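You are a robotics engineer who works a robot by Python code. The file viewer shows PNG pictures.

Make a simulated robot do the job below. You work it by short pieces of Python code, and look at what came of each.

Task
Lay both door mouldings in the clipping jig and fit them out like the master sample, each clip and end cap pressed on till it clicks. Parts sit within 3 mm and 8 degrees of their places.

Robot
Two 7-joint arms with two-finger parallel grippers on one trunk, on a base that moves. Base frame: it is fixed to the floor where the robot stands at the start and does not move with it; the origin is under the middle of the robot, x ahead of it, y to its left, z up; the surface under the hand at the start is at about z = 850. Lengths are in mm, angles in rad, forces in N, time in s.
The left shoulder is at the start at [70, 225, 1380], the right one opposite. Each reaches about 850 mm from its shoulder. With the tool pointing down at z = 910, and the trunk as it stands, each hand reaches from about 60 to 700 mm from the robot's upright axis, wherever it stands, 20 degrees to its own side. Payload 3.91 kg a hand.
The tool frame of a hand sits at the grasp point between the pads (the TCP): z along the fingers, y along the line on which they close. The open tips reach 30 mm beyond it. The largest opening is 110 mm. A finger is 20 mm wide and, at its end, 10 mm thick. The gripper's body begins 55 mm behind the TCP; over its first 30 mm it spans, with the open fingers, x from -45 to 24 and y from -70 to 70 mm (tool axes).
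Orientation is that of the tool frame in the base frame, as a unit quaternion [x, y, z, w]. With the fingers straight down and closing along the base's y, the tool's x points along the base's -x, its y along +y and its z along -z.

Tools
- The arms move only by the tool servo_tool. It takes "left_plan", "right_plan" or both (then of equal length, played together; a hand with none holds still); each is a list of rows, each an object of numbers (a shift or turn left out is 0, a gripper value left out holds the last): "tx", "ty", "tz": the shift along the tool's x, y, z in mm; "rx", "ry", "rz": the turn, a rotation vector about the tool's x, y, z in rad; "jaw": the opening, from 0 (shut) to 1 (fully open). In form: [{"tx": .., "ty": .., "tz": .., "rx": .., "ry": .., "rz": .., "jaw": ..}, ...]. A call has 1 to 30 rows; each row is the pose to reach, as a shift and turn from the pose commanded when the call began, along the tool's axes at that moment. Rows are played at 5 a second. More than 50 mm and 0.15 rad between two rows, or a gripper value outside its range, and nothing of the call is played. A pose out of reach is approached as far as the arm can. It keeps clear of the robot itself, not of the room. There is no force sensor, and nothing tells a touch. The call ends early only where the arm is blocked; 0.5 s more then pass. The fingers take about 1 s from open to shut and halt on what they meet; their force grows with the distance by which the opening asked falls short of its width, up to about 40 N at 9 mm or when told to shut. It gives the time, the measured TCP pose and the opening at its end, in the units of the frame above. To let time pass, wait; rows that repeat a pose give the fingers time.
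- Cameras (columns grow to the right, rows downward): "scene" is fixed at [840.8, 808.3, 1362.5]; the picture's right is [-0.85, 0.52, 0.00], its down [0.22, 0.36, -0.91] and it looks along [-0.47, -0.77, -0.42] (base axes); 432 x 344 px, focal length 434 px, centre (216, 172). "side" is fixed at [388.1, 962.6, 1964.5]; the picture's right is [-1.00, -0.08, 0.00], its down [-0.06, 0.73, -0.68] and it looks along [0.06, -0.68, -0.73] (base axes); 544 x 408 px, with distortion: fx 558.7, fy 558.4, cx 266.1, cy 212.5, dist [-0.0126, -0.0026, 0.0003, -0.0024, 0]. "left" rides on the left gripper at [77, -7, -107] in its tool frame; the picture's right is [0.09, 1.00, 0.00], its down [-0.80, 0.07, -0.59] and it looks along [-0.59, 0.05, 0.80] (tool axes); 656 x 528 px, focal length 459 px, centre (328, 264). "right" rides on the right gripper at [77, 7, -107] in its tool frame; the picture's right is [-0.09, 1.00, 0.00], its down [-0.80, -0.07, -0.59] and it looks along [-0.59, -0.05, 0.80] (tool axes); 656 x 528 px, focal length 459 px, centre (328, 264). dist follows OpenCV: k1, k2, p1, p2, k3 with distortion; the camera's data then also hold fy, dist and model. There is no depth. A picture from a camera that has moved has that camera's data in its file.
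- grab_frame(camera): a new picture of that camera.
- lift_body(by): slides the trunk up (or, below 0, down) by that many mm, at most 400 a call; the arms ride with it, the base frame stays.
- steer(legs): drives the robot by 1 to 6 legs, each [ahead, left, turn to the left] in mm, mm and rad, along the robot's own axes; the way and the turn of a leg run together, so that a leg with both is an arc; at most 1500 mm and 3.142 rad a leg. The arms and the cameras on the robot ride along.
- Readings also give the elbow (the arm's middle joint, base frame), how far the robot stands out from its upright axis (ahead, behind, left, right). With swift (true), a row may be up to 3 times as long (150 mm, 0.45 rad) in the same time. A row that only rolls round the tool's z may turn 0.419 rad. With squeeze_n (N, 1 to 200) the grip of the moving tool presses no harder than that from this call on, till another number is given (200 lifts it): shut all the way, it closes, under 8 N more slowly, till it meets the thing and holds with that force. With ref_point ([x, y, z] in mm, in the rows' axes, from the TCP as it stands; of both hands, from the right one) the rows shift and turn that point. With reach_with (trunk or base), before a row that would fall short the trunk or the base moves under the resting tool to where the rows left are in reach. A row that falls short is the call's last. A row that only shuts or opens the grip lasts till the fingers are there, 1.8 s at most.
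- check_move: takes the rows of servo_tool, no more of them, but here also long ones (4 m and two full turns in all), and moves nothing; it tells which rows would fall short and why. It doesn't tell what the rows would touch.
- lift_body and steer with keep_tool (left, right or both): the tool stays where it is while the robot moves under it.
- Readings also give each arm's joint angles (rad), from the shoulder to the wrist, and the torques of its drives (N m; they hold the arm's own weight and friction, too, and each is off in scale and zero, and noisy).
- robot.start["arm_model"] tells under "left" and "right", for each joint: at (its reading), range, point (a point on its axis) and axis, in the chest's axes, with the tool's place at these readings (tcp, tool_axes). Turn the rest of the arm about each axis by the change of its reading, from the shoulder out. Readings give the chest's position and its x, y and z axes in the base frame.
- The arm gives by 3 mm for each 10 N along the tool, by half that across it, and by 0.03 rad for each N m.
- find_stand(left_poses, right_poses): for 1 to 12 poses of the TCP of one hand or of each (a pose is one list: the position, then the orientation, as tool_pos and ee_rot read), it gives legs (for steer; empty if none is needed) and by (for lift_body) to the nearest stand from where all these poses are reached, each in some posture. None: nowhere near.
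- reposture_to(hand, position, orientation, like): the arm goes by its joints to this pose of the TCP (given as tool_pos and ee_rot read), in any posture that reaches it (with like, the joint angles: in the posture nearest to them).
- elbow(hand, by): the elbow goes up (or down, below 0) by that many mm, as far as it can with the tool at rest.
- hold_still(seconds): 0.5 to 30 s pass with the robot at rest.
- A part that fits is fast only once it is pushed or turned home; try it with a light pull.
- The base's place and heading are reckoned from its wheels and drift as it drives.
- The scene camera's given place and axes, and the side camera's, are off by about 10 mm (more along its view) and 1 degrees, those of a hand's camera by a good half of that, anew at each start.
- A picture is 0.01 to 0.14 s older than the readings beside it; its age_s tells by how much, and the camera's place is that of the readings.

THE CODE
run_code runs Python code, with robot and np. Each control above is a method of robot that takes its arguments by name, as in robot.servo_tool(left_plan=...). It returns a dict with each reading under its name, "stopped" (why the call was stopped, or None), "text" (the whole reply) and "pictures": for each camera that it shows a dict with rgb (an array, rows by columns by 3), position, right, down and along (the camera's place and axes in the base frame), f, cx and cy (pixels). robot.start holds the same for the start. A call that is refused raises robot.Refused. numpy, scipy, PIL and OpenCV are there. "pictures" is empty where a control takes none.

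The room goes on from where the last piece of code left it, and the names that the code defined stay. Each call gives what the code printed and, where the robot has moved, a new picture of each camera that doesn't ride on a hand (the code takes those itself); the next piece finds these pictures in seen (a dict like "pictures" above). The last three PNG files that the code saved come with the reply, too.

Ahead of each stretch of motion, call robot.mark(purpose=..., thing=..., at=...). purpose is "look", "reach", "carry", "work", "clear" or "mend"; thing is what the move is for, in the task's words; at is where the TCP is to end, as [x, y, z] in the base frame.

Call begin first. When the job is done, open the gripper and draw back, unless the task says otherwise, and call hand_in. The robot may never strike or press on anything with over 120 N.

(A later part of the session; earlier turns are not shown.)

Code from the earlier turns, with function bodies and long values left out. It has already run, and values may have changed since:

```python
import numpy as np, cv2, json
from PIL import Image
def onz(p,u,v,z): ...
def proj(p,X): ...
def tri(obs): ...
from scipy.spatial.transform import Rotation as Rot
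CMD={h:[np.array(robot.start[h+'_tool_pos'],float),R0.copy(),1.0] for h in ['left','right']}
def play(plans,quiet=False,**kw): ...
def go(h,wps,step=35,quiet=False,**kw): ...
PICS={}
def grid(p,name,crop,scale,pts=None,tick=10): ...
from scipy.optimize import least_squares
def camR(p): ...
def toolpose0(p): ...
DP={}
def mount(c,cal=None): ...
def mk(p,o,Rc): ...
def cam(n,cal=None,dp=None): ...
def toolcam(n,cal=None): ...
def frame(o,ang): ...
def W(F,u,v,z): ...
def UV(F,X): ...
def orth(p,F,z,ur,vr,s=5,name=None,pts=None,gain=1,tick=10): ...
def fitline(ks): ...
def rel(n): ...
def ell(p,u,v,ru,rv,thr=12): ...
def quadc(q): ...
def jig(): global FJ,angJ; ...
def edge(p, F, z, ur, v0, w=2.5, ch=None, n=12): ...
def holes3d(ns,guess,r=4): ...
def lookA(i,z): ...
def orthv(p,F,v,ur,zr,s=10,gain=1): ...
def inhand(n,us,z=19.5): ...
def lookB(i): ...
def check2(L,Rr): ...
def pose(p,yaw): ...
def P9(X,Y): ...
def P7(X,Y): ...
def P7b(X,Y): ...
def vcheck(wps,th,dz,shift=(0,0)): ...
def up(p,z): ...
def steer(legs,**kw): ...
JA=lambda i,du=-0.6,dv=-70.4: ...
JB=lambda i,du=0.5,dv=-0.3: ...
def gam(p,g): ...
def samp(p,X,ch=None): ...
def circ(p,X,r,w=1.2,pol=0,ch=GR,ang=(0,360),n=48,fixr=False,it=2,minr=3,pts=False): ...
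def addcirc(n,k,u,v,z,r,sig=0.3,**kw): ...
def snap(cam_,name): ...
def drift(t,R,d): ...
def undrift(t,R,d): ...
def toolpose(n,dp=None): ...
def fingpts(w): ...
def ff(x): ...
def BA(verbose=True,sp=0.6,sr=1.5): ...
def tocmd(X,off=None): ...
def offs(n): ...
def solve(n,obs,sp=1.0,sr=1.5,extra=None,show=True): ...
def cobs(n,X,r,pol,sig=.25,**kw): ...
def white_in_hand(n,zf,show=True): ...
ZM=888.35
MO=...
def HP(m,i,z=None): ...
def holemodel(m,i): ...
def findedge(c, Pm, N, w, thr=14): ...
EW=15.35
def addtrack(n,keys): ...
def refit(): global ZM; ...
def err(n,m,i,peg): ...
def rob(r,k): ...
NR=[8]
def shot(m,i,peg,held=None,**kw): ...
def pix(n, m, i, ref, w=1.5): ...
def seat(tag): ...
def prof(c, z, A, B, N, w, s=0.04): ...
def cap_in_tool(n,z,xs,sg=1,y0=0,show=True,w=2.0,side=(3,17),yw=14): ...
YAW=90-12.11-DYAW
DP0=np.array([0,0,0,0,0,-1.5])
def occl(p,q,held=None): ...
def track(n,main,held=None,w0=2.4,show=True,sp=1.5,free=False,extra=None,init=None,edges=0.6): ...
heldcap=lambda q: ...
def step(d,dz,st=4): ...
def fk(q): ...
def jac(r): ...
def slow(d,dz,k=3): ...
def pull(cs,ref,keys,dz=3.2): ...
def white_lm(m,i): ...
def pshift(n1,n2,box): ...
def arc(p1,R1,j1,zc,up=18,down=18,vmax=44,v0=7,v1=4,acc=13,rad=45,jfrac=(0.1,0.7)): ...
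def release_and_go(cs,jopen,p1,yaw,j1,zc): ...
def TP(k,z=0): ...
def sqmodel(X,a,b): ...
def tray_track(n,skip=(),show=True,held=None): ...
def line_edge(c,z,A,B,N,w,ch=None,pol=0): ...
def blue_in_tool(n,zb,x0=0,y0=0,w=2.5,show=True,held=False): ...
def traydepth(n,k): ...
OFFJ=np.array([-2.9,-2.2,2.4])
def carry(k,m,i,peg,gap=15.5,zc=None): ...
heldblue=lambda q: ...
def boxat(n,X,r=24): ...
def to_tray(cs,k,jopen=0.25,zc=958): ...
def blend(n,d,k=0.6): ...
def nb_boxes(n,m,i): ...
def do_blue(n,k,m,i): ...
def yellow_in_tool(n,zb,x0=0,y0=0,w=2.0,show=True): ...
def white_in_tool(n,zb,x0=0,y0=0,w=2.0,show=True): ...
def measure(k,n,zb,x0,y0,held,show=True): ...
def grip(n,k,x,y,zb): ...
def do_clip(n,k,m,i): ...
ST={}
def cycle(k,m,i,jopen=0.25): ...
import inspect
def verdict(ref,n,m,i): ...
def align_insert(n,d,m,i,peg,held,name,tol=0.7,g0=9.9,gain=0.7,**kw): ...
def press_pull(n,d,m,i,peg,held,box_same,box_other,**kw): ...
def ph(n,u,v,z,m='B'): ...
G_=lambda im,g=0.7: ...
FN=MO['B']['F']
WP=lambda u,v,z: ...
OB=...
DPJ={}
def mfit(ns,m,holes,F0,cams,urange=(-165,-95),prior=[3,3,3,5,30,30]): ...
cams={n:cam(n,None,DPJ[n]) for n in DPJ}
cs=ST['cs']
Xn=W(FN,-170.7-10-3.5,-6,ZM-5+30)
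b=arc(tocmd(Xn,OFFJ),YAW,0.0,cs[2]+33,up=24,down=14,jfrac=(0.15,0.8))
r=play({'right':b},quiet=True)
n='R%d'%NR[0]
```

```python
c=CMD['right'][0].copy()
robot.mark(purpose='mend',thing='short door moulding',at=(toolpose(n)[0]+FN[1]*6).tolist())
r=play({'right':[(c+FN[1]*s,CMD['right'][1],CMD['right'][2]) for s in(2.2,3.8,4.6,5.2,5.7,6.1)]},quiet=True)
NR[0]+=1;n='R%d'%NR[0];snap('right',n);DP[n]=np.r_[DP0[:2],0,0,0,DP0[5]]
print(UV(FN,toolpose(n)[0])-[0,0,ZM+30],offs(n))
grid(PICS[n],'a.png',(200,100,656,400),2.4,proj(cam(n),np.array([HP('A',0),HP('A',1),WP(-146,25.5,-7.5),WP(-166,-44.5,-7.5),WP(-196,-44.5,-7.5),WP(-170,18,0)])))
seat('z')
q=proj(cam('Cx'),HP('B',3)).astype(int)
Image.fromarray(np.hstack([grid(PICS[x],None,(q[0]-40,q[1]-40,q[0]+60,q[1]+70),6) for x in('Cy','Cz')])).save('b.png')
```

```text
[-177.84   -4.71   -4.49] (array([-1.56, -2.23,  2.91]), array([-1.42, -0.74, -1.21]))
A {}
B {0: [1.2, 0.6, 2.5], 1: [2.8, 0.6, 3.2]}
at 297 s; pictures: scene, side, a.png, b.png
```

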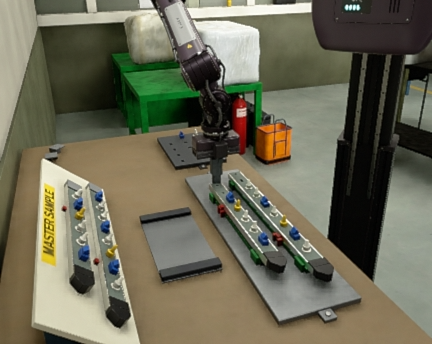

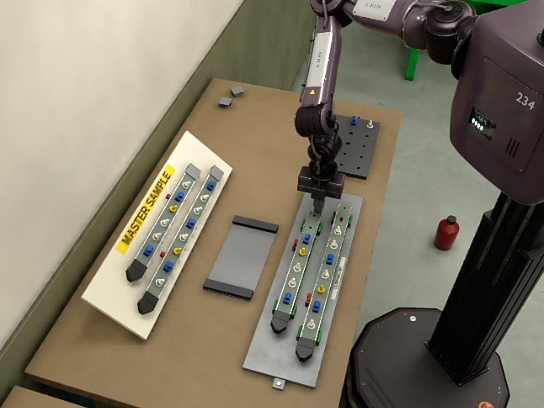

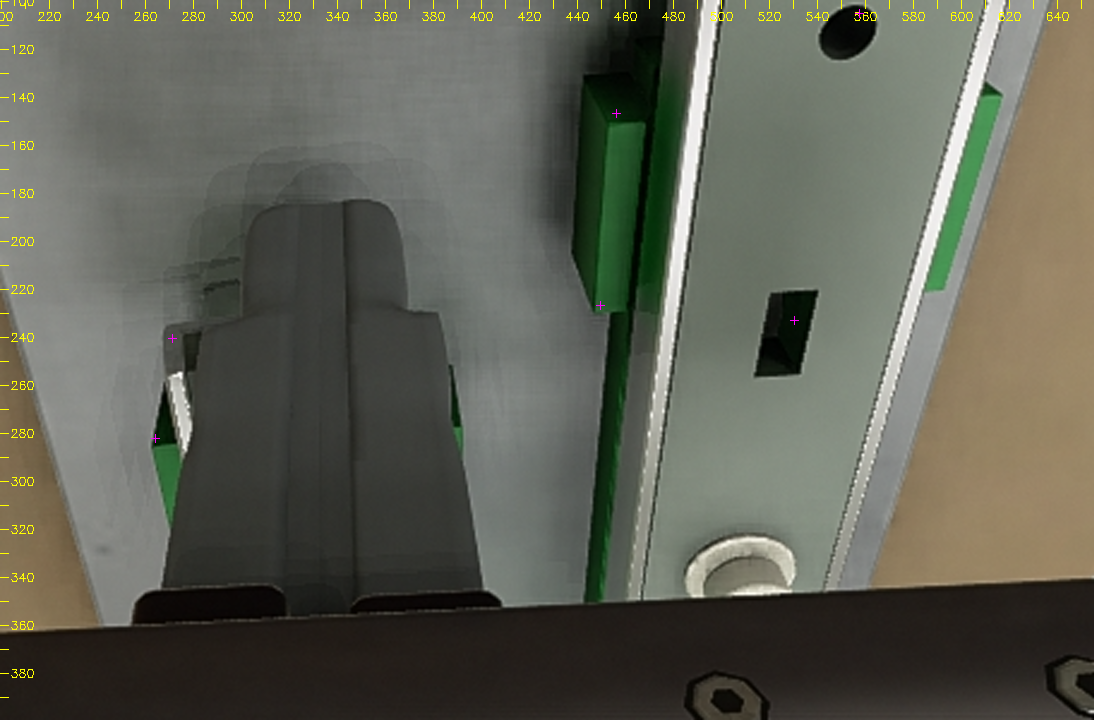

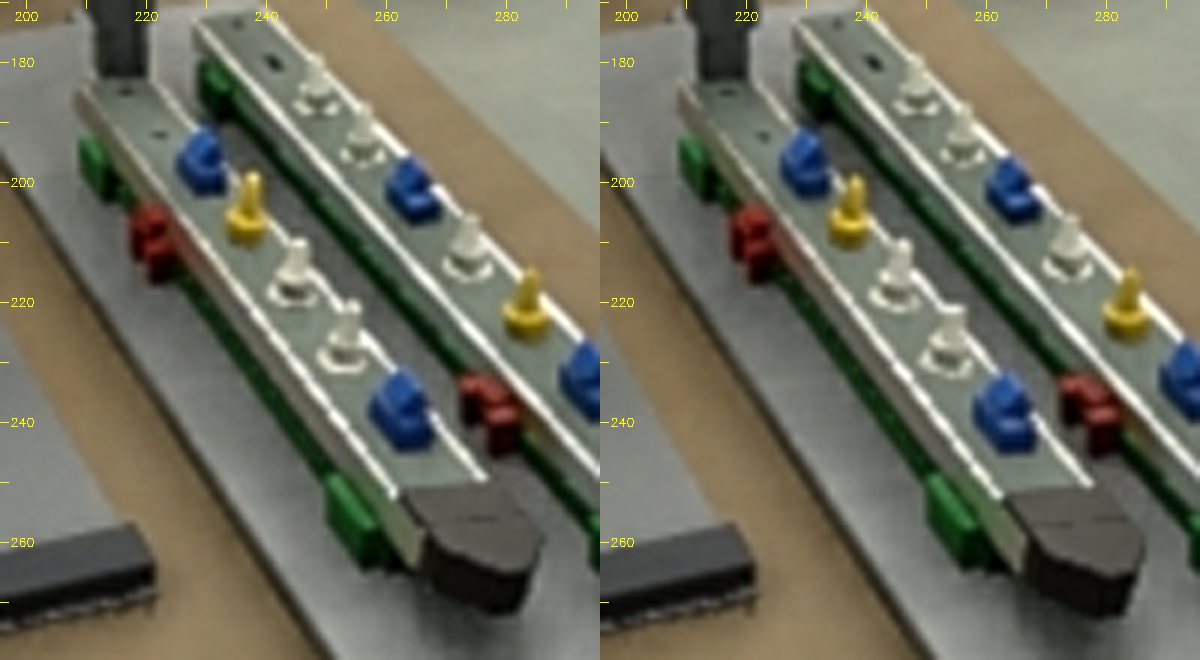

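```python
Image.fromarray(np.hstack([G_(grid(PICS['R101'],None,(220,10,290,130),7)),G_(grid(PICS['R103'],None,(215,20,285,140),7)),G_(grid(PICS['R109'],None,(60,170,130,290),7))])).save('a.png')
Image.fromarray(np.hstack([G_(grid(PICS['R123'],None,(115,260,175,340),8)),G_(grid(PICS['R126'],None,(105,280,165,360),8)),G_(grid(PICS['R107'],None,(75,175,135,255),8))])).save('b.png')
Image.fromarray(np.hstack([G_(grid(PICS[x],None,(430,170,500,290),6)) for x in('R68','R70')]+[G_(grid(PICS['R85'],None,(420,250,490,370),6))])).save('c.png')
```

```text
at 297 s; pictures: a.png, b.png, c.png
```

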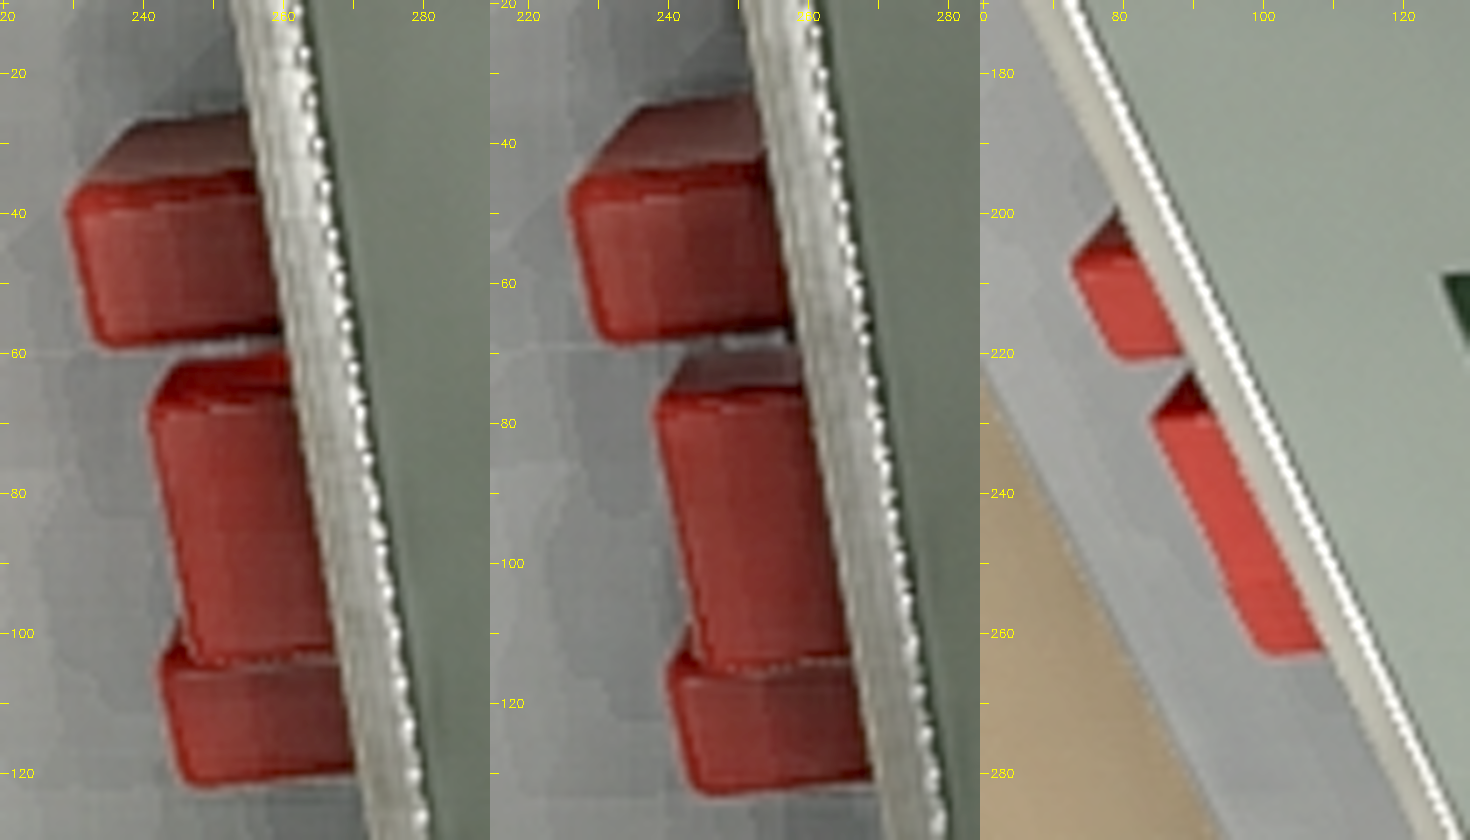

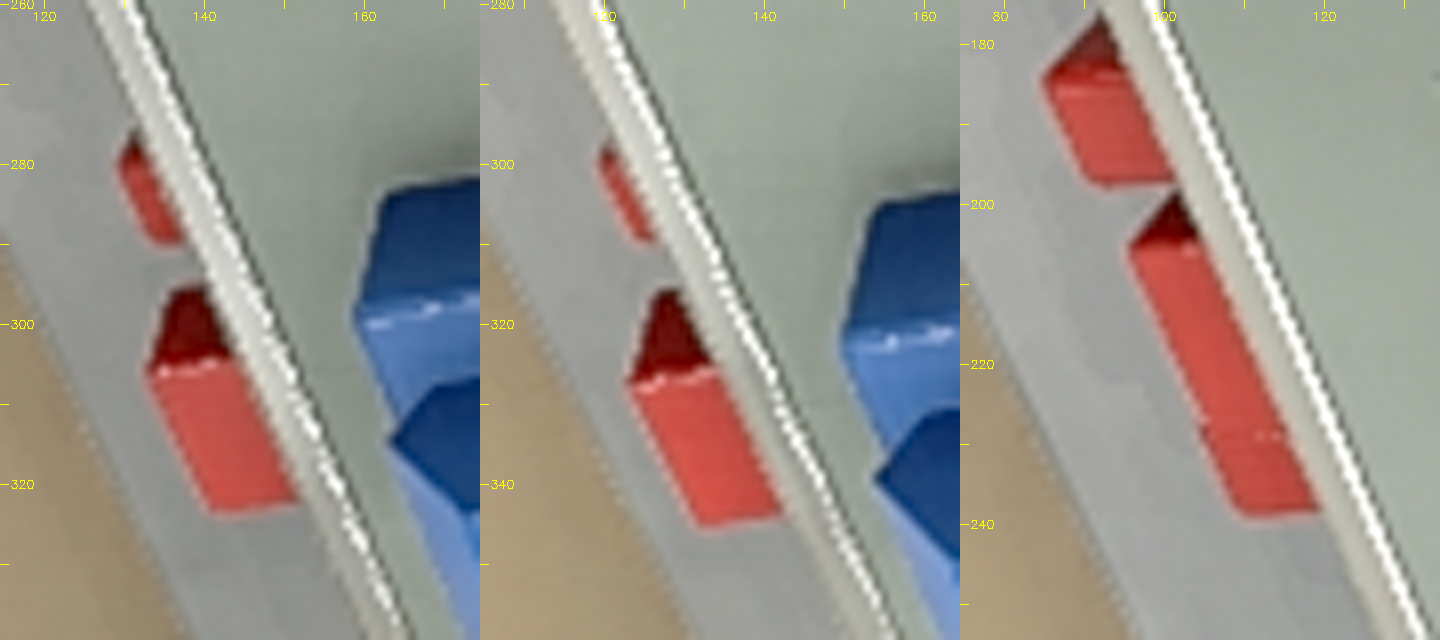

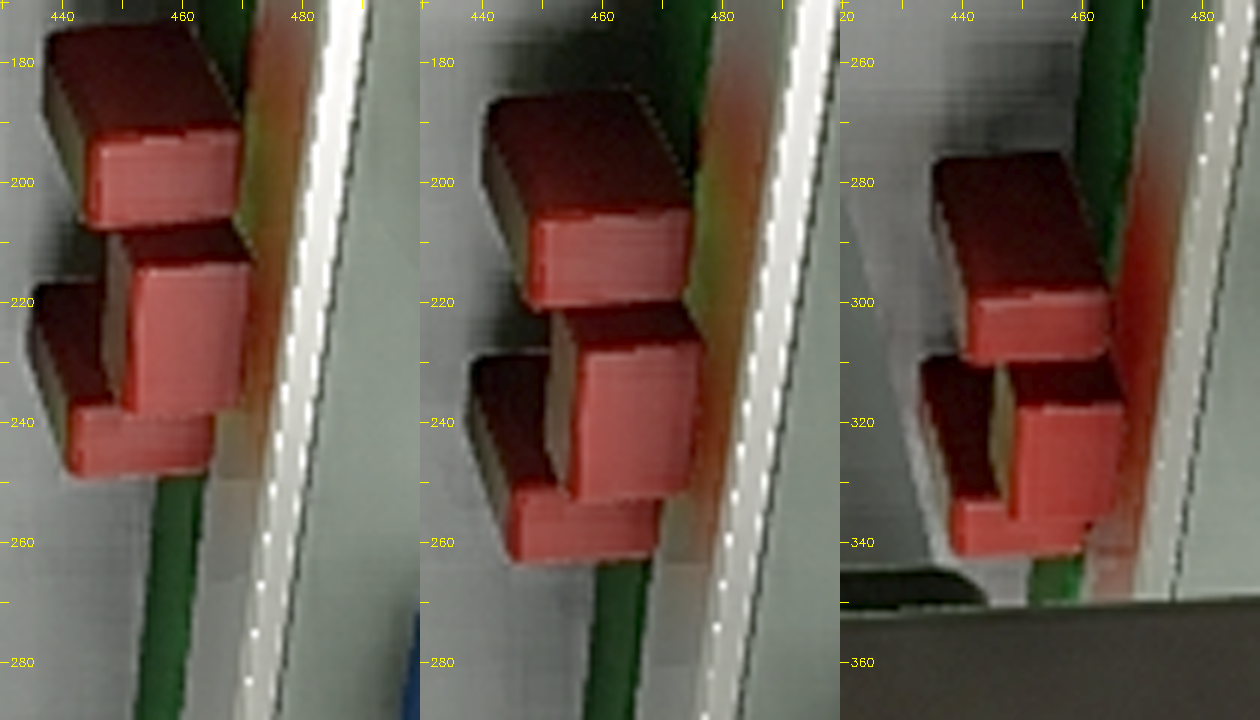

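```python
L_=lambda X:(UV(FN,X)-[0,0,ZM]).round(2)
PTS={'p1f':{'R101':(229,38),'R103':(225.7,47),'R107':(84.7,184),'R109':(73,207.5)},
'p1r':{'R101':(233,59.5),'R103':(230,69),'R107':(91,198),'R109':(79,221)},
'p2r':{'R101':(246,122),'R103':(243.5,133.3),'R107':(109.5,239.3),'R109':(99,263.5)},
'tf':{'R101':(240.8,66.5),'R103':(238,76.5),'R107':(95.7,205.5),'R109':(84.2,229)},
'tr':{'R101':(246.5,104.5),'R103':(244,115.3),'R107':(105,229.5)}}
for k,o in PTS.items():
    X,r=tri([(cam(n),*q) for n,q in o.items()]);print(k,L_(X),r)
for n in('R101','R103'):
    d=(0,0) if n=='R101' else(-2.7,10)
    print(n,'post2 front',L_(onz(cam(n),242.5+d[0],104+d[1],ZM-9.3)),'tab bottom',[L_(onz(cam(n),244+d[0],61.3+d[1]*.9,ZM+z)) for z in(-9,-10,-11,-12)])
# A's fork seen from B
LA=lambda X:(UV(MO['A']['F'],X)-[0,0,ZM]).round(2)
for k,o in {'p1f':{'R68':(444,192.5),'R70':(448,206),'R85':(440.5,298.5)},'p1r':{'R68':(443.5,208),'R70':(447.3,221.7),'R85':(440,310.3)},'p2f':{'R68':(441,237.5),'R70':(444.5,251),'R85':(438,333.5)},'p2r':{'R68':(440.7,249.3),'R70':(444,263.3),'R85':(438,342.3)},
 'tf':{'R68':(451.5,214.5),'R70':(456,228),'R85':(448.3,317.5)},'tr':{'R68':(450,238.7),'R70':(454.3,253.3),'R85':(447.5,336.3)},'tb':{'R68':(447.5,208.5),'R70':(451.5,222.5),'R85':(445,310.5)}}.items():
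    X,r=tri([(cam(n),*q) for n,q in o.items()]);print('A',k,LA(X),r)
for n,pts in (('R123',dict(p1f=(129,279.5),p1r=(134,290),tb=(136.3,295.5),tf=(132.7,306),tr=(141,324))),('R126',dict(p1f=(119.3,299.5),p1r=(124.3,310),tb=(127,315.5),tf=(123,327.3),tr=(132,345.7)))):
    for k,q in pts.items(): print(n,k,[L_(onz(cams[n],*q,ZM+z)) for z in((-9.3,) if k[0]=='p' else(-9.3,-7) if k=='tb' else (-4,-2,0))])
```

```text
p1f [-73.25  29.42 -10.83] [array([0.4, 0.7]), array([0.3, 0.1]), array([-0. ,  0.2]), array([-0.7, -0.7])]
p1r [-67.01  29.56 -10.9 ] [array([0.3, 0.4]), array([ 0.1, -0. ]), array([-0.3, -0.2]), array([-0. , -0.1])]
p2r [-46.9   29.31 -10.27] [array([-0.1,  0.1]), array([-0. , -0.2]), array([-0.3,  0.1]), array([0.4, 0. ])]
tf [-65.4   26.71  -7.36] [array([0.4, 0.7]), array([0.4, 0.2]), array([-0.4, -0.4]), array([-0.4, -0.2])]
tr [-53.67  27.33  -7.41] [array([0., 0.]), array([ 0., -0.]), array([-0., -0.])]
R101 post2 front [-53.4   29.05  -9.3 ] tab bottom [array([-66.7 ,  25.82,  -9.  ]), array([-66.49,  26.02, -10.  ]), array([-66.27,  26.23, -11.  ]), array([-66.06,  26.43, -12.  ])]
R103 post2 front [-53.59  29.02  -9.3 ] tab bottom [array([-66.77,  25.8 ,  -9.  ]), array([-66.54,  26.01, -10.  ]), array([-66.31,  26.22, -11.  ]), array([-66.08,  26.43, -12.  ])]
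A p1f [ 78.98  29.33 -11.4 ] [array([-0.3,  0.6]), array([-0.7, -0.8]), array([0.8, 0.2])]
A p1r [ 85.92  29.12 -11.43] [array([-0.3,  0.5]), array([-0.8, -0.7]), array([1. , 0.2])]
A p2f [ 98.99  29.56 -10.16] [array([-0.3,  0.1]), array([-0.8, -0.3]), array([1. , 0.2])]
A p2r [105.7   29.11 -11.03] [array([-0.3,  0.3]), array([-0.8, -0.5]), array([1. , 0.2])]
A tf [86.67 26.51 -7.48] [array([0.2, 0.2]), array([-0.6, -0.3]), array([0.3, 0.1])]
A tr [98.25 26.21 -7.45] [array([0.3, 0.5]), array([-0.6, -0.7]), array([0.2, 0.1])]
A tb [ 86.83  27.12 -12.18] [array([0.2, 0.7]), array([-0.3, -0.8]), array([0.1, 0.1])]
R123 p1f [array([-74.02,  28.41,  -9.3 ])]
R123 p1r [array([-67.68,  28.23,  -9.3 ])]
R123 tb [array([-64.28,  28.28,  -9.3 ]), array([-66.15,  26.82,  -7.  ])]
R123 tf [array([-62.42,  28.76,  -4.  ]), array([-64.13,  27.44,  -2.  ]), array([-65.83,  26.12,   0.  ])]
R123 tr [array([-50.76,  28.7 ,  -4.  ]), array([-52.61,  27.38,  -2.  ]), array([-54.47,  26.06,   0.  ])]
R126 p1f [array([-73.64,  28.59,  -9.3 ])]
R126 p1r [array([-67.41,  28.58,  -9.3 ])]
R126 tb [array([-64.05,  28.53,  -9.3 ]), array([-66.1 ,  26.94,  -7.  ])]
R126 tf [array([-61.92,  29.14,  -4.  ]), array([-63.8,  27.7,  -2. ]), array([-65.67,  26.25,   0.  ])]
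R126 tr [array([-50.1 ,  29.15,  -4.  ]), array([-52.14,  27.71,  -2.  ]), array([-54.18,  26.26,   0.  ])]
at 297 s; pictures: none, as the robot has not moved
```

```python
Image.fromarray(np.vstack([G_(grid(PICS['R123'],None,(30,35,175,90),9)),G_(grid(PICS['R126'],None,(12,40,157,95),9))])).save('a.png')
Image.fromarray(np.hstack([G_(grid(PICS['R130'],None,(250,225,310,335),8)),G_(grid(PICS['R131'],None,(250,215,310,325),8))])).save('b.png')
q=proj(cam('Sx'),HP('B',3)).astype(int)
print([k for k in PICS if k[0]=='S'][-12:])
Image.fromarray(np.hstack([grid(PICS[x],None,(q[0]-45,q[1]-50,q[0]+35,q[1]+90),6) for x in('S112','S121','Sz')])).save('c.png')
```

```text
['S27', 'S62', 'S72', 'S80', 'S87', 'S94', 'S105', 'S112', 'S121', 'Sx', 'Sy', 'Sz']
at 297 s; pictures: a.png, b.png, c.png
```

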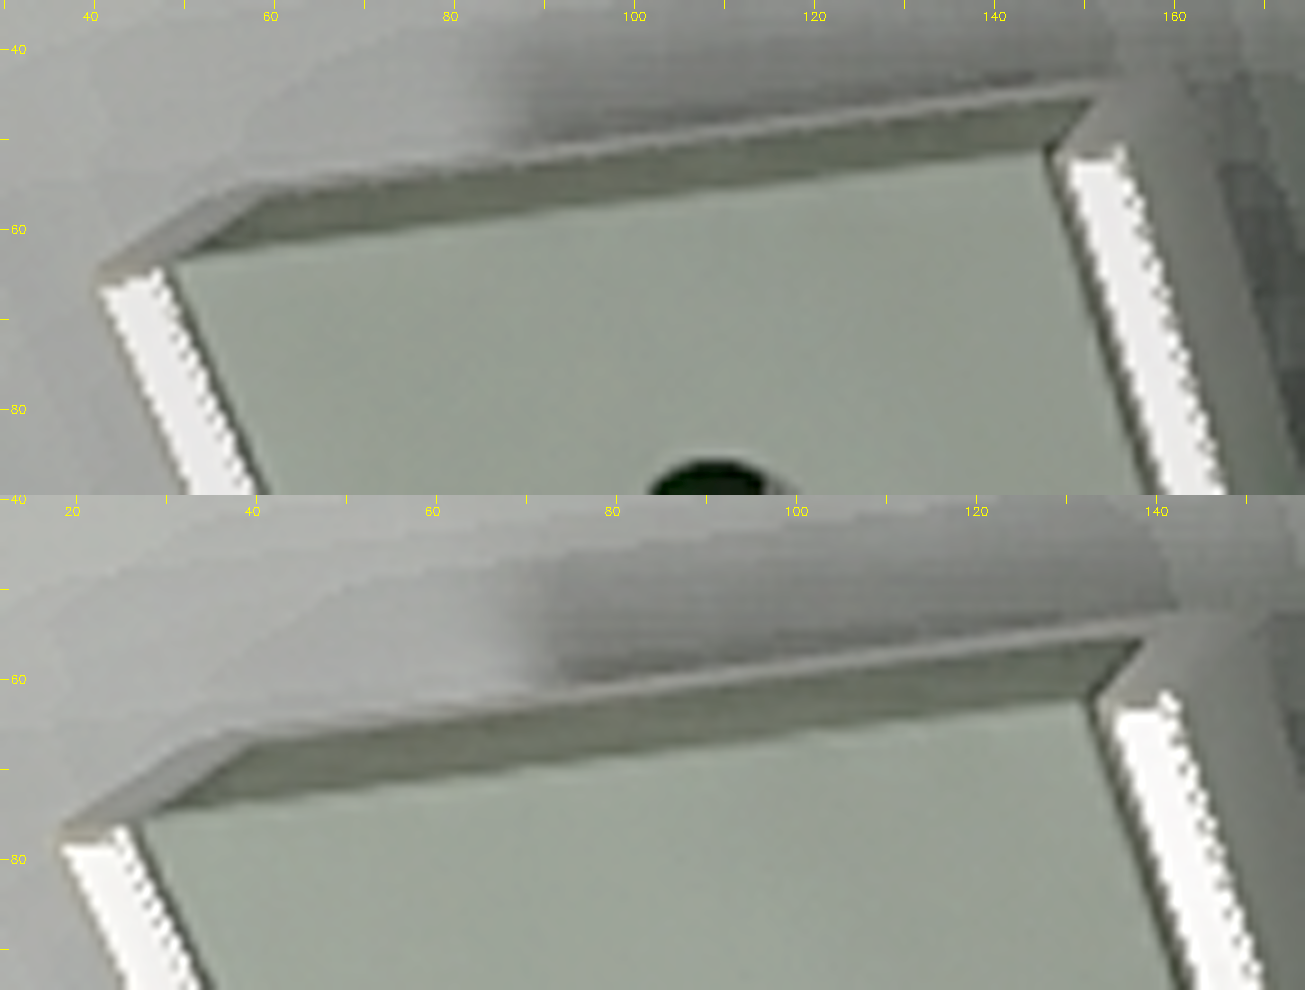

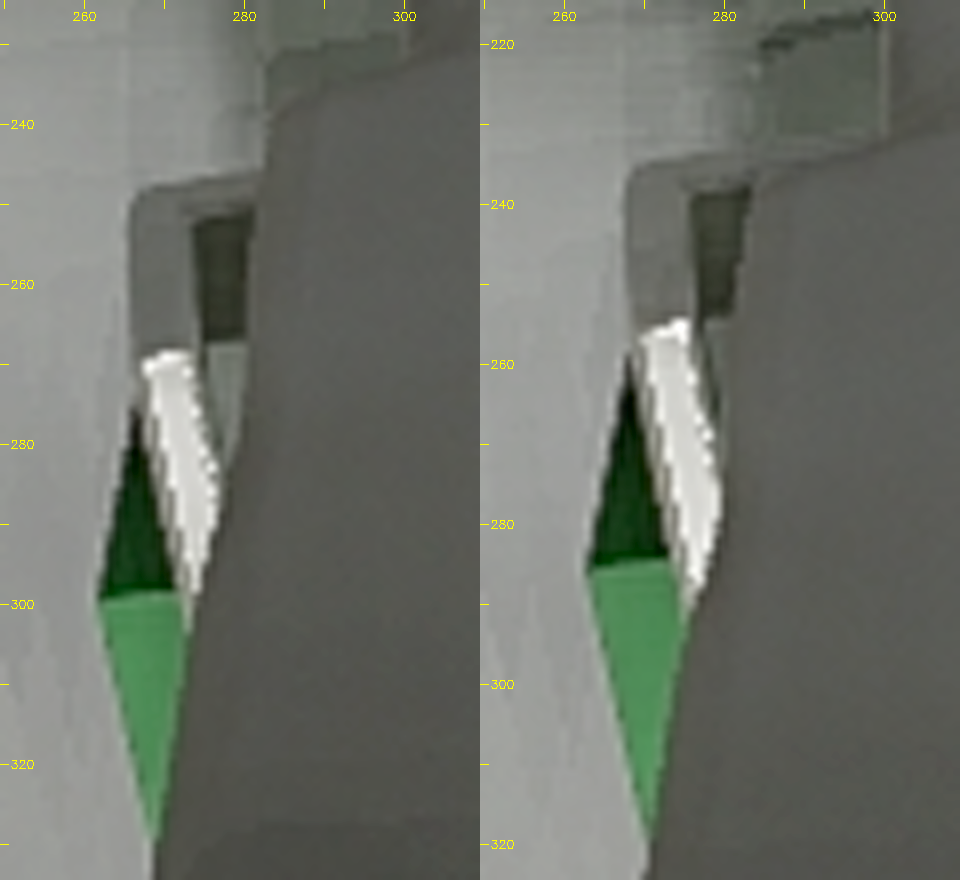

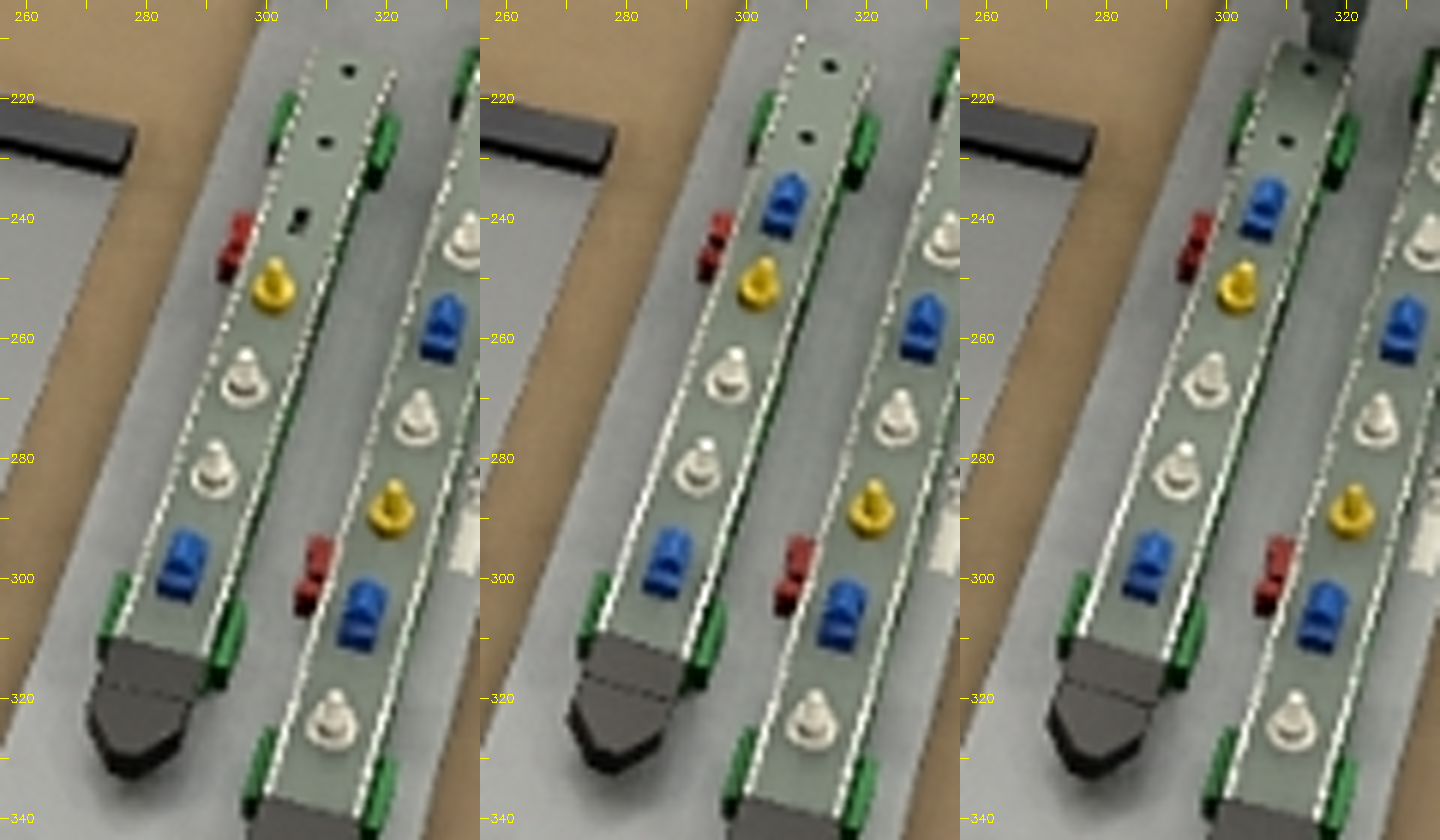

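```python
def hc(n,i):
    c=cam(n);o=circ(c,HP('B',i),3.45,w=1.5,pol=1,n=32);return proj(c,o['c'])
OBS2={'R123':[((-170,18,0),(40.7,66)),((-170,-18,0),(154.5,51.5)),((-170,17.6,-1e3),(56,55.2)),((-170,-17.6,-1e3),(161,42.5)),((-66,26.8,-7.4),(132.7,306)),((-54,26.8,-7.4),(141,324)),((-66,26.8,-1e3),(136.3,295.5)),((-158,0,0),hc('R123',0)),((-115,0,0),hc('R123',1))],
 'R126':[((-170,18,0),(18.3,78)),((-170,-18,0),(142,62.5)),((-170,17.6,-1e3),(36,66)),((-170,-17.6,-1e3),(149.5,52)),((-66,26.8,-7.4),(123,327.3)),((-54,26.8,-7.4),(132,345.7)),((-66,26.8,-1e3),(127,315.5)),((-158,0,0),hc('R126',0)),((-115,0,0),hc('R126',1))]}
def Tl(x,L,uc=-130):
    q=np.array(L,float)-[uc,0,0];return Rot.from_rotvec(np.array([x[5],x[4],x[3]])/1000).apply(q)+[uc,0,0]+x[:3]
def f(y):
    out=[y[3]/10,y[4]/20]
    for k,(n,ob) in enumerate(OBS2.items()):
        d=y[7+6*k:13+6*k];c=cam(n,None,d);out+=list((d-DP0)/[2,2,.8,1.2,1.2,2.5])
        L=np.array([a for a,_ in ob],float);L[L[:,2]<-100,2]=-y[6]
        out+=list(((proj(c,np.array([WP(*q) for q in Tl(y,L)]))-np.array([b for _,b in ob]))/np.array([.7,.7,.7,1.5,.5,.5,.7,.25,.25])[:,None]).ravel())
        o=OB[n]+[((-73.2,29.3,-10.4),(129,279.5) if k==0 else(119.3,299.5)),((-67,29.3,-10.4),(134,290) if k==0 else(124.3,310))]
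        out+=list(((proj(c,np.array([WP(*(a if len(a)==3 else a+(-7.5,))) for a,_ in o]))-np.array([b for _,b in o]))/.6).ravel())
    return np.array(out)
o=least_squares(f,np.r_[0,0,2,0,0,100,12,DPJ['R123'],DPJ['R126']]);y=o.x
print(y[:7],np.sqrt(np.diag(np.linalg.inv(o.jac.T@o.jac)))[:7],np.abs(o.fun).max(),np.std(o.fun))
for u in(-130,130): print(u,Tl(y,[[u,18,-y[6]],[u,-18,-y[6]]]))
# A's seated end for comparison
grid(gam(PICS['R130'],.7),'a.png',(430,60,640,200),6,proj(cam('R130'),np.array([WP(-219,-70+v,z) for v in(18,-18) for z in(0,-12)])))
```

```text
[  0.03   0.63   1.39 -15.7  -20.18 133.55  14.21] [0.13 0.15 0.32 1.51 2.69 6.4  0.33] 2.4461729897274966 0.9473667938569613
-130 [[-129.41   20.36  -10.29]
 [-129.93  -15.31  -15.09]]
130 [[130.5   15.94  -5.33]
 [129.99 -19.73 -10.13]]
at 297 s; pictures: a.png
```

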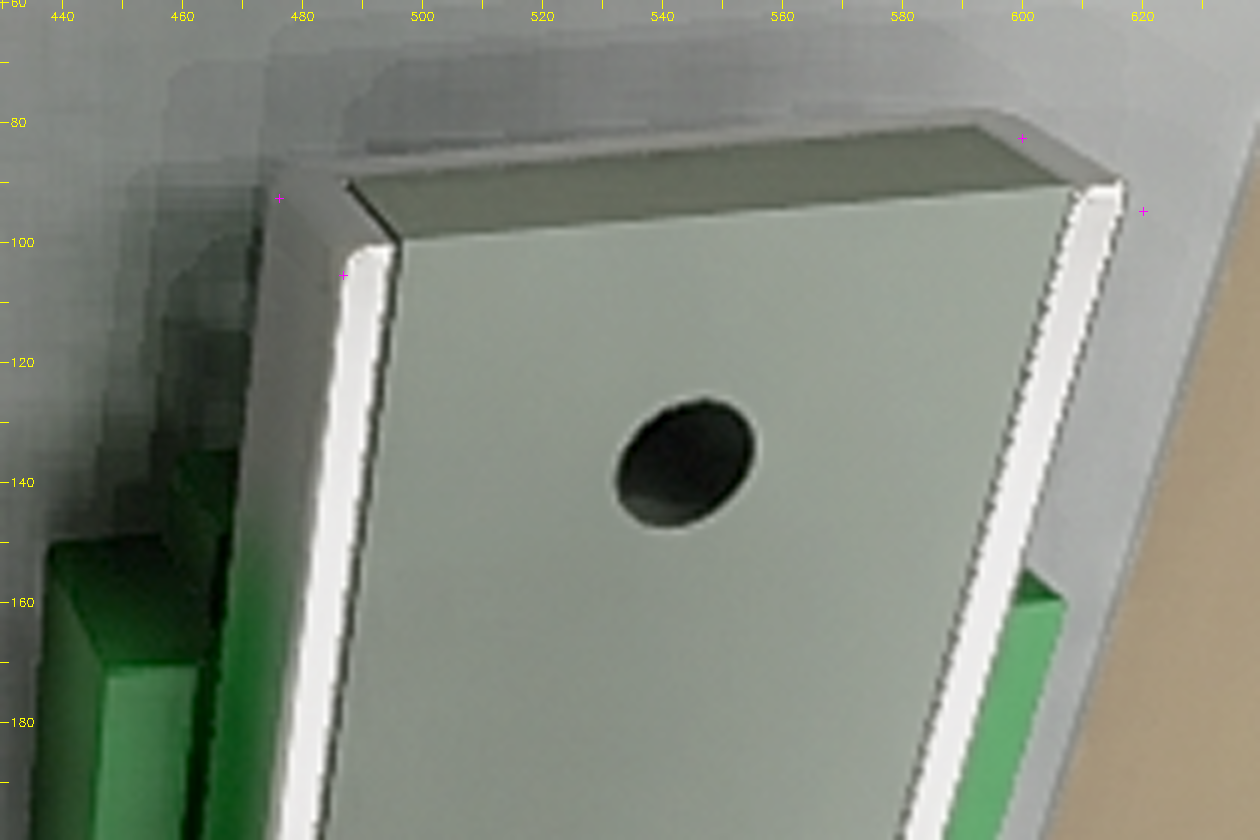

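```python
def fshift(n1,n2,m,us,hw=10,z=4):
    """image shift of a moulding's fitted clips in a fixed camera"""
    g=lambda n:cv2.GaussianBlur(PICS[n]['rgb'].astype(np.float32),(0,0),0.6)
    a,b=g(n1),g(n2);c=cam(n1);F=MO[m]['F']
    q=proj(c,np.array([W(F,u,v,ZM+zz) for u in us for v in(-hw,hw) for zz in(0,z)]));mask=np.zeros(a.shape[:2],np.uint8);cv2.fillConvexPoly(mask,cv2.convexHull(q.round().astype(np.int32)),1)
    yy,xx=np.nonzero(mask)
    from scipy.ndimage import map_coordinates as mc
    def f(s): return np.concatenate([mc(b[...,k],[yy+s[1],xx+s[0]],order=3)*s[2]-a[yy,xx,k] for k in range(3)])
    s=least_squares(f,[0.05,0.05,1],loss='soft_l1',f_scale=8,diff_step=None,x_scale=[1,1,.1],jac=lambda s:np.stack([(f(s+e)-f(s-e))/(2*e.sum()) for e in np.diag([.05,.05,.01])],1)).x
    X=W(F,np.mean(us),0,ZM+z);J=np.stack([proj(c,X+e)-proj(c,X) for e in(F[1],F[2],np.array([0,0,1.]))],1)
    return s[:2],J
def moved(t1,t2,m,us):
    (s1,J1),(s2,J2)=fshift('S'+t1,'S'+t2,m,us),fshift('C'+t1,'C'+t2,m,us)
    J=np.vstack([J1,J2]);s=np.r_[s1,s2];return np.linalg.lstsq(J,s,rcond=None)[0].round(2),np.linalg.lstsq(J[:,:2],s,rcond=None)[0].round(2)
for a,b in(('112','121'),('121','y'),('y','z'),('112','z')):
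    print(a,b,'B mid',moved(a,b,'B',(-35,80)),'B +u',moved(a,b,'B',(100,195)),'A',moved(a,b,'A',(-35,130)))
for n,wall,top,bot in(('R130',(261.7,299),(267,270),(266,248.5)),('R131',(263,286),(269,256.5),(268,235.3))):
    w=L_(onz(cam(n),*wall,ZM-7.5));print(n,'wall',w,'top',L_(onz(cam(n),*top,ZM+4.2))-w+[-146,25.5,-7.5],'bot',L_(onz(cam(n),*bot,ZM-9.7))-w+[-146,25.5,-7.5])
```

```text
112 121 B mid (array([-1.64, -1.57,  0.86]), array([-2.44, -1.72])) B +u (array([-0.88, -1.69,  1.9 ]), array([-2.41, -2.07])) A (array([-0.03, -0.02, -0.04]), array([-0.  , -0.01]))
121 y B mid (array([-0.1 ,  0.01, -0.07]), array([-0.03,  0.02])) B +u (array([0.02, 0.02, 0.06]), array([-0.03,  0.01])) A (array([ 0.91, -0.26,  0.03]), array([ 0.89, -0.27]))
y z B mid (array([ 2.08, -0.25,  0.1 ]), array([ 1.99, -0.27])) B +u (array([ 1.62, -0.35, -0.15]), array([ 1.75, -0.32])) A (array([ 0.02, -0.01,  0.02]), array([ 0.  , -0.01]))
112 z B mid (array([ 0.58, -1.89,  1.27]), array([-0.59, -2.1 ])) B +u (array([ 0.73, -2.01,  1.79]), array([-0.71, -2.36])) A (array([ 0.88, -0.3 , -0.01]), array([ 0.89, -0.3 ]))
R130 wall [-146.33   25.12   -7.5 ] top [-168.99   18.16    4.2 ] bot [-168.53   20.29   -9.7 ]
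R131 wall [-144.05   26.38   -7.5 ] top [-168.24   18.1     4.2 ] bot [-167.98   20.15   -9.7 ]
at 297 s; pictures: none, as the robot has not moved
```

```python
c=CMD['right'][0].copy()
robot.mark(purpose='mend',thing='short door moulding',at=(toolpose(n)[0]-FN[1]*4).tolist())
r=play({'right':[(c+FN[1]*a+FN[2]*b+[0,0,z],CMD['right'][1],CMD['right'][2]) for a,b,z in((-.2,-1.2,-1.5),(-.8,-2.2,-3),(-3,-2.2,-3),(-4.5,-2.2,-2))]},quiet=True)
NR[0]+=1;n='R%d'%NR[0];snap('right',n);DP[n]=np.r_[DP0[:2],0,0,0,DP0[5]]
print(UV(FN,toolpose(n)[0])-[0,0,ZM+30],offs(n))
seat('w')
for a,b in(('z','w'),('112','w')):
    print(a,b,'B mid',moved(a,b,'B',(-35,80)),'B +u',moved(a,b,'B',(100,195)))
q=proj(cam('Cx'),HP('B',3)).astype(int)
Image.fromarray(np.hstack([grid(PICS[x],None,(q[0]-40,q[1]-40,q[0]+60,q[1]+70),6) for x in('C112','Cw')])).save('b.png')
grid(PICS[n],'a.png',(200,100,656,400),2.4)
```

```text
[-183.53   -7.02   -8.88] (array([-1.93, -3.36,  0.52]), array([ 0.06, -1.53, -0.77]))
A {0: [-3.1, 1.5, -4.1]}
B {0: [0.8, 0.8, 2.2], 1: [2.6, 0.6, 2.9]}
z w B mid (array([ 0.  , -0.3 , -0.07]), array([ 0.07, -0.29])) B +u (array([-0.01, -0.41, -0.03]), array([ 0.01, -0.41]))
112 w B mid (array([ 0.49, -2.16,  1.1 ]), array([-0.52, -2.34])) B +u (array([ 0.8 , -2.33,  1.8 ]), array([-0.64, -2.69]))
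at 299 s; pictures: scene, side, b.png, a.png
```

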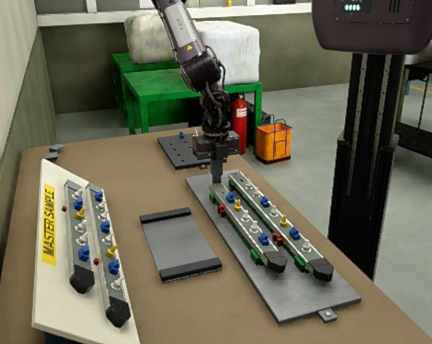

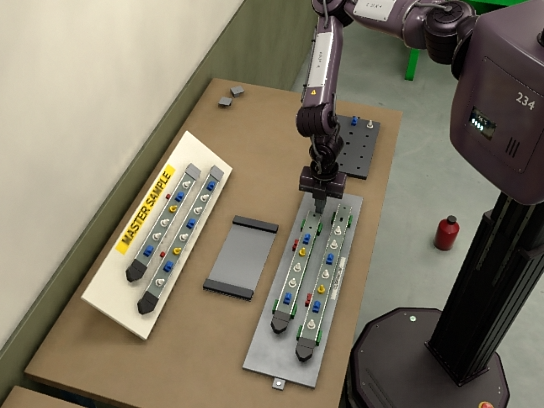

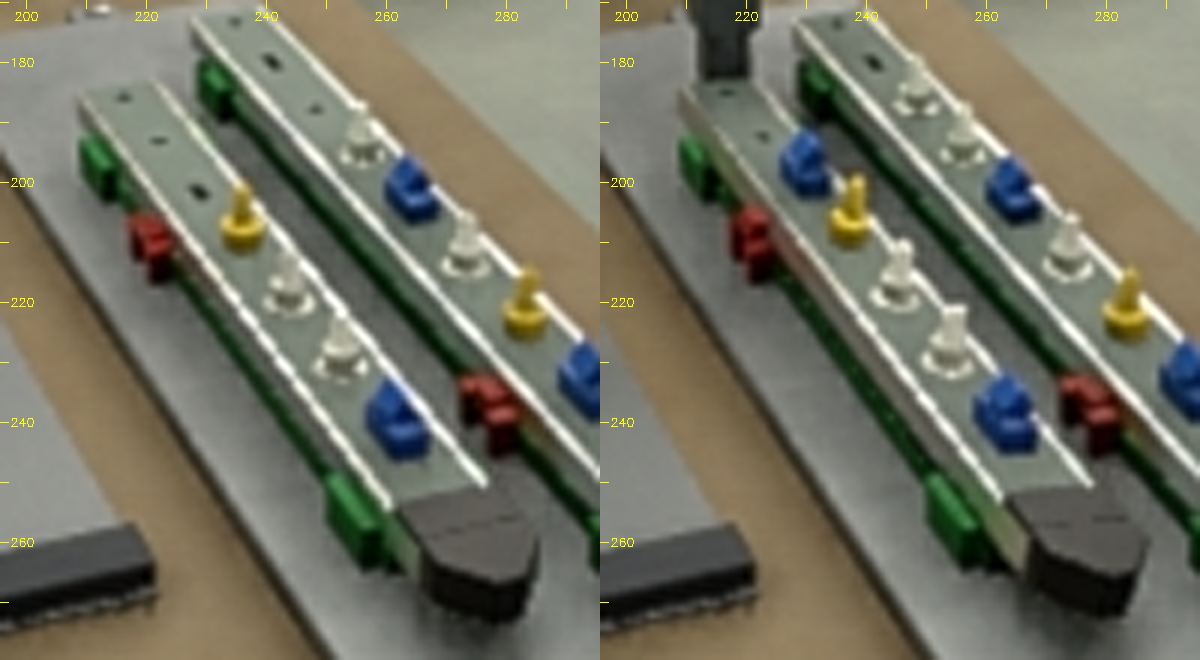

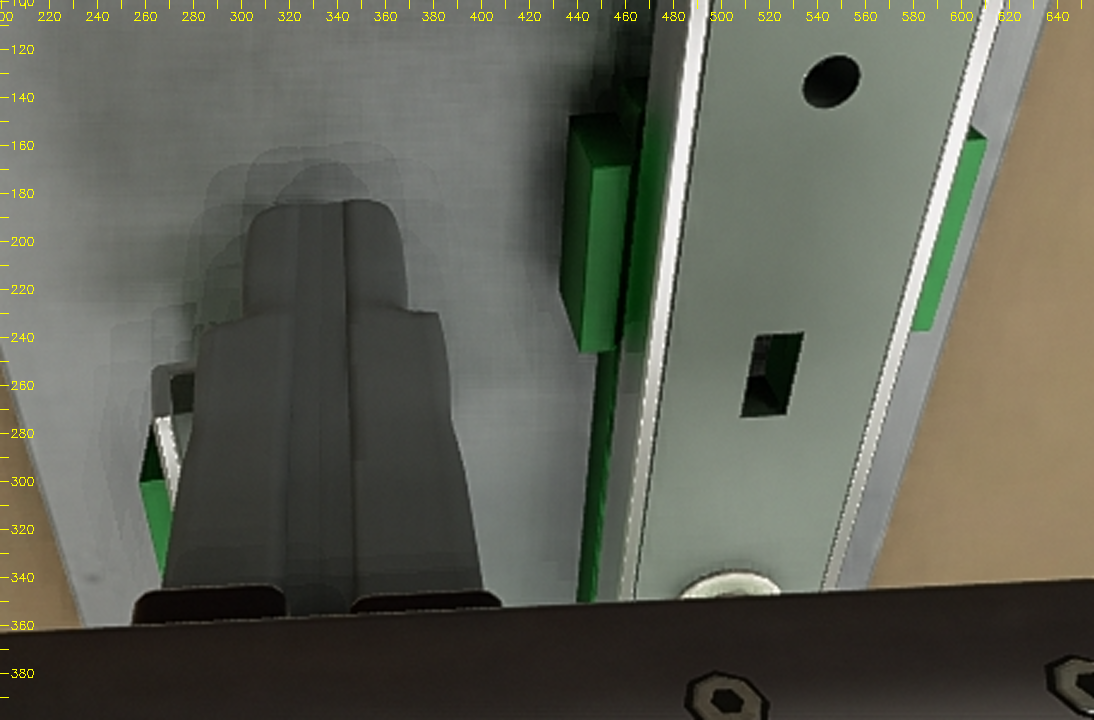

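```python
Xg=W(FN,-23,0,ZM-4+30)
robot.mark(purpose='mend',thing='short door moulding',at=Xg.tolist())
b=arc(tocmd(Xg+[0,0,14],OFFJ),YAW,0.44,ZM+30+32,up=22,down=10,jfrac=(0.0,0.45));r=play({'right':b},quiet=True)
print(r['stopped'],r['t'],r['right_grip_width'])
NR[0]+=1;n='R%d'%NR[0];snap('right',n);DP[n]=np.r_[DP0[:2],0,0,0,DP0[5]]
print(n,UV(FN,toolpose(n)[0])-[0,0,ZM+30],offs(n))
grid(PICS[n],'a.png',(100,0,656,350),2.2,proj(cam(n),np.array([WP(u,29.3,-10.2) for u in(-73.2,-67,-53,-46.8)])))
grid(gam(PICS[n],.7),'b.png',(210,10,310,150),8)
```

```text
None 301.1 48.1
R133 [-23.4    0.3   10.34] (array([-2.69, -2.66,  2.74]), array([ 0.46, -1.73, -1.15]))
at 301 s; pictures: scene, side, a.png, b.png
```

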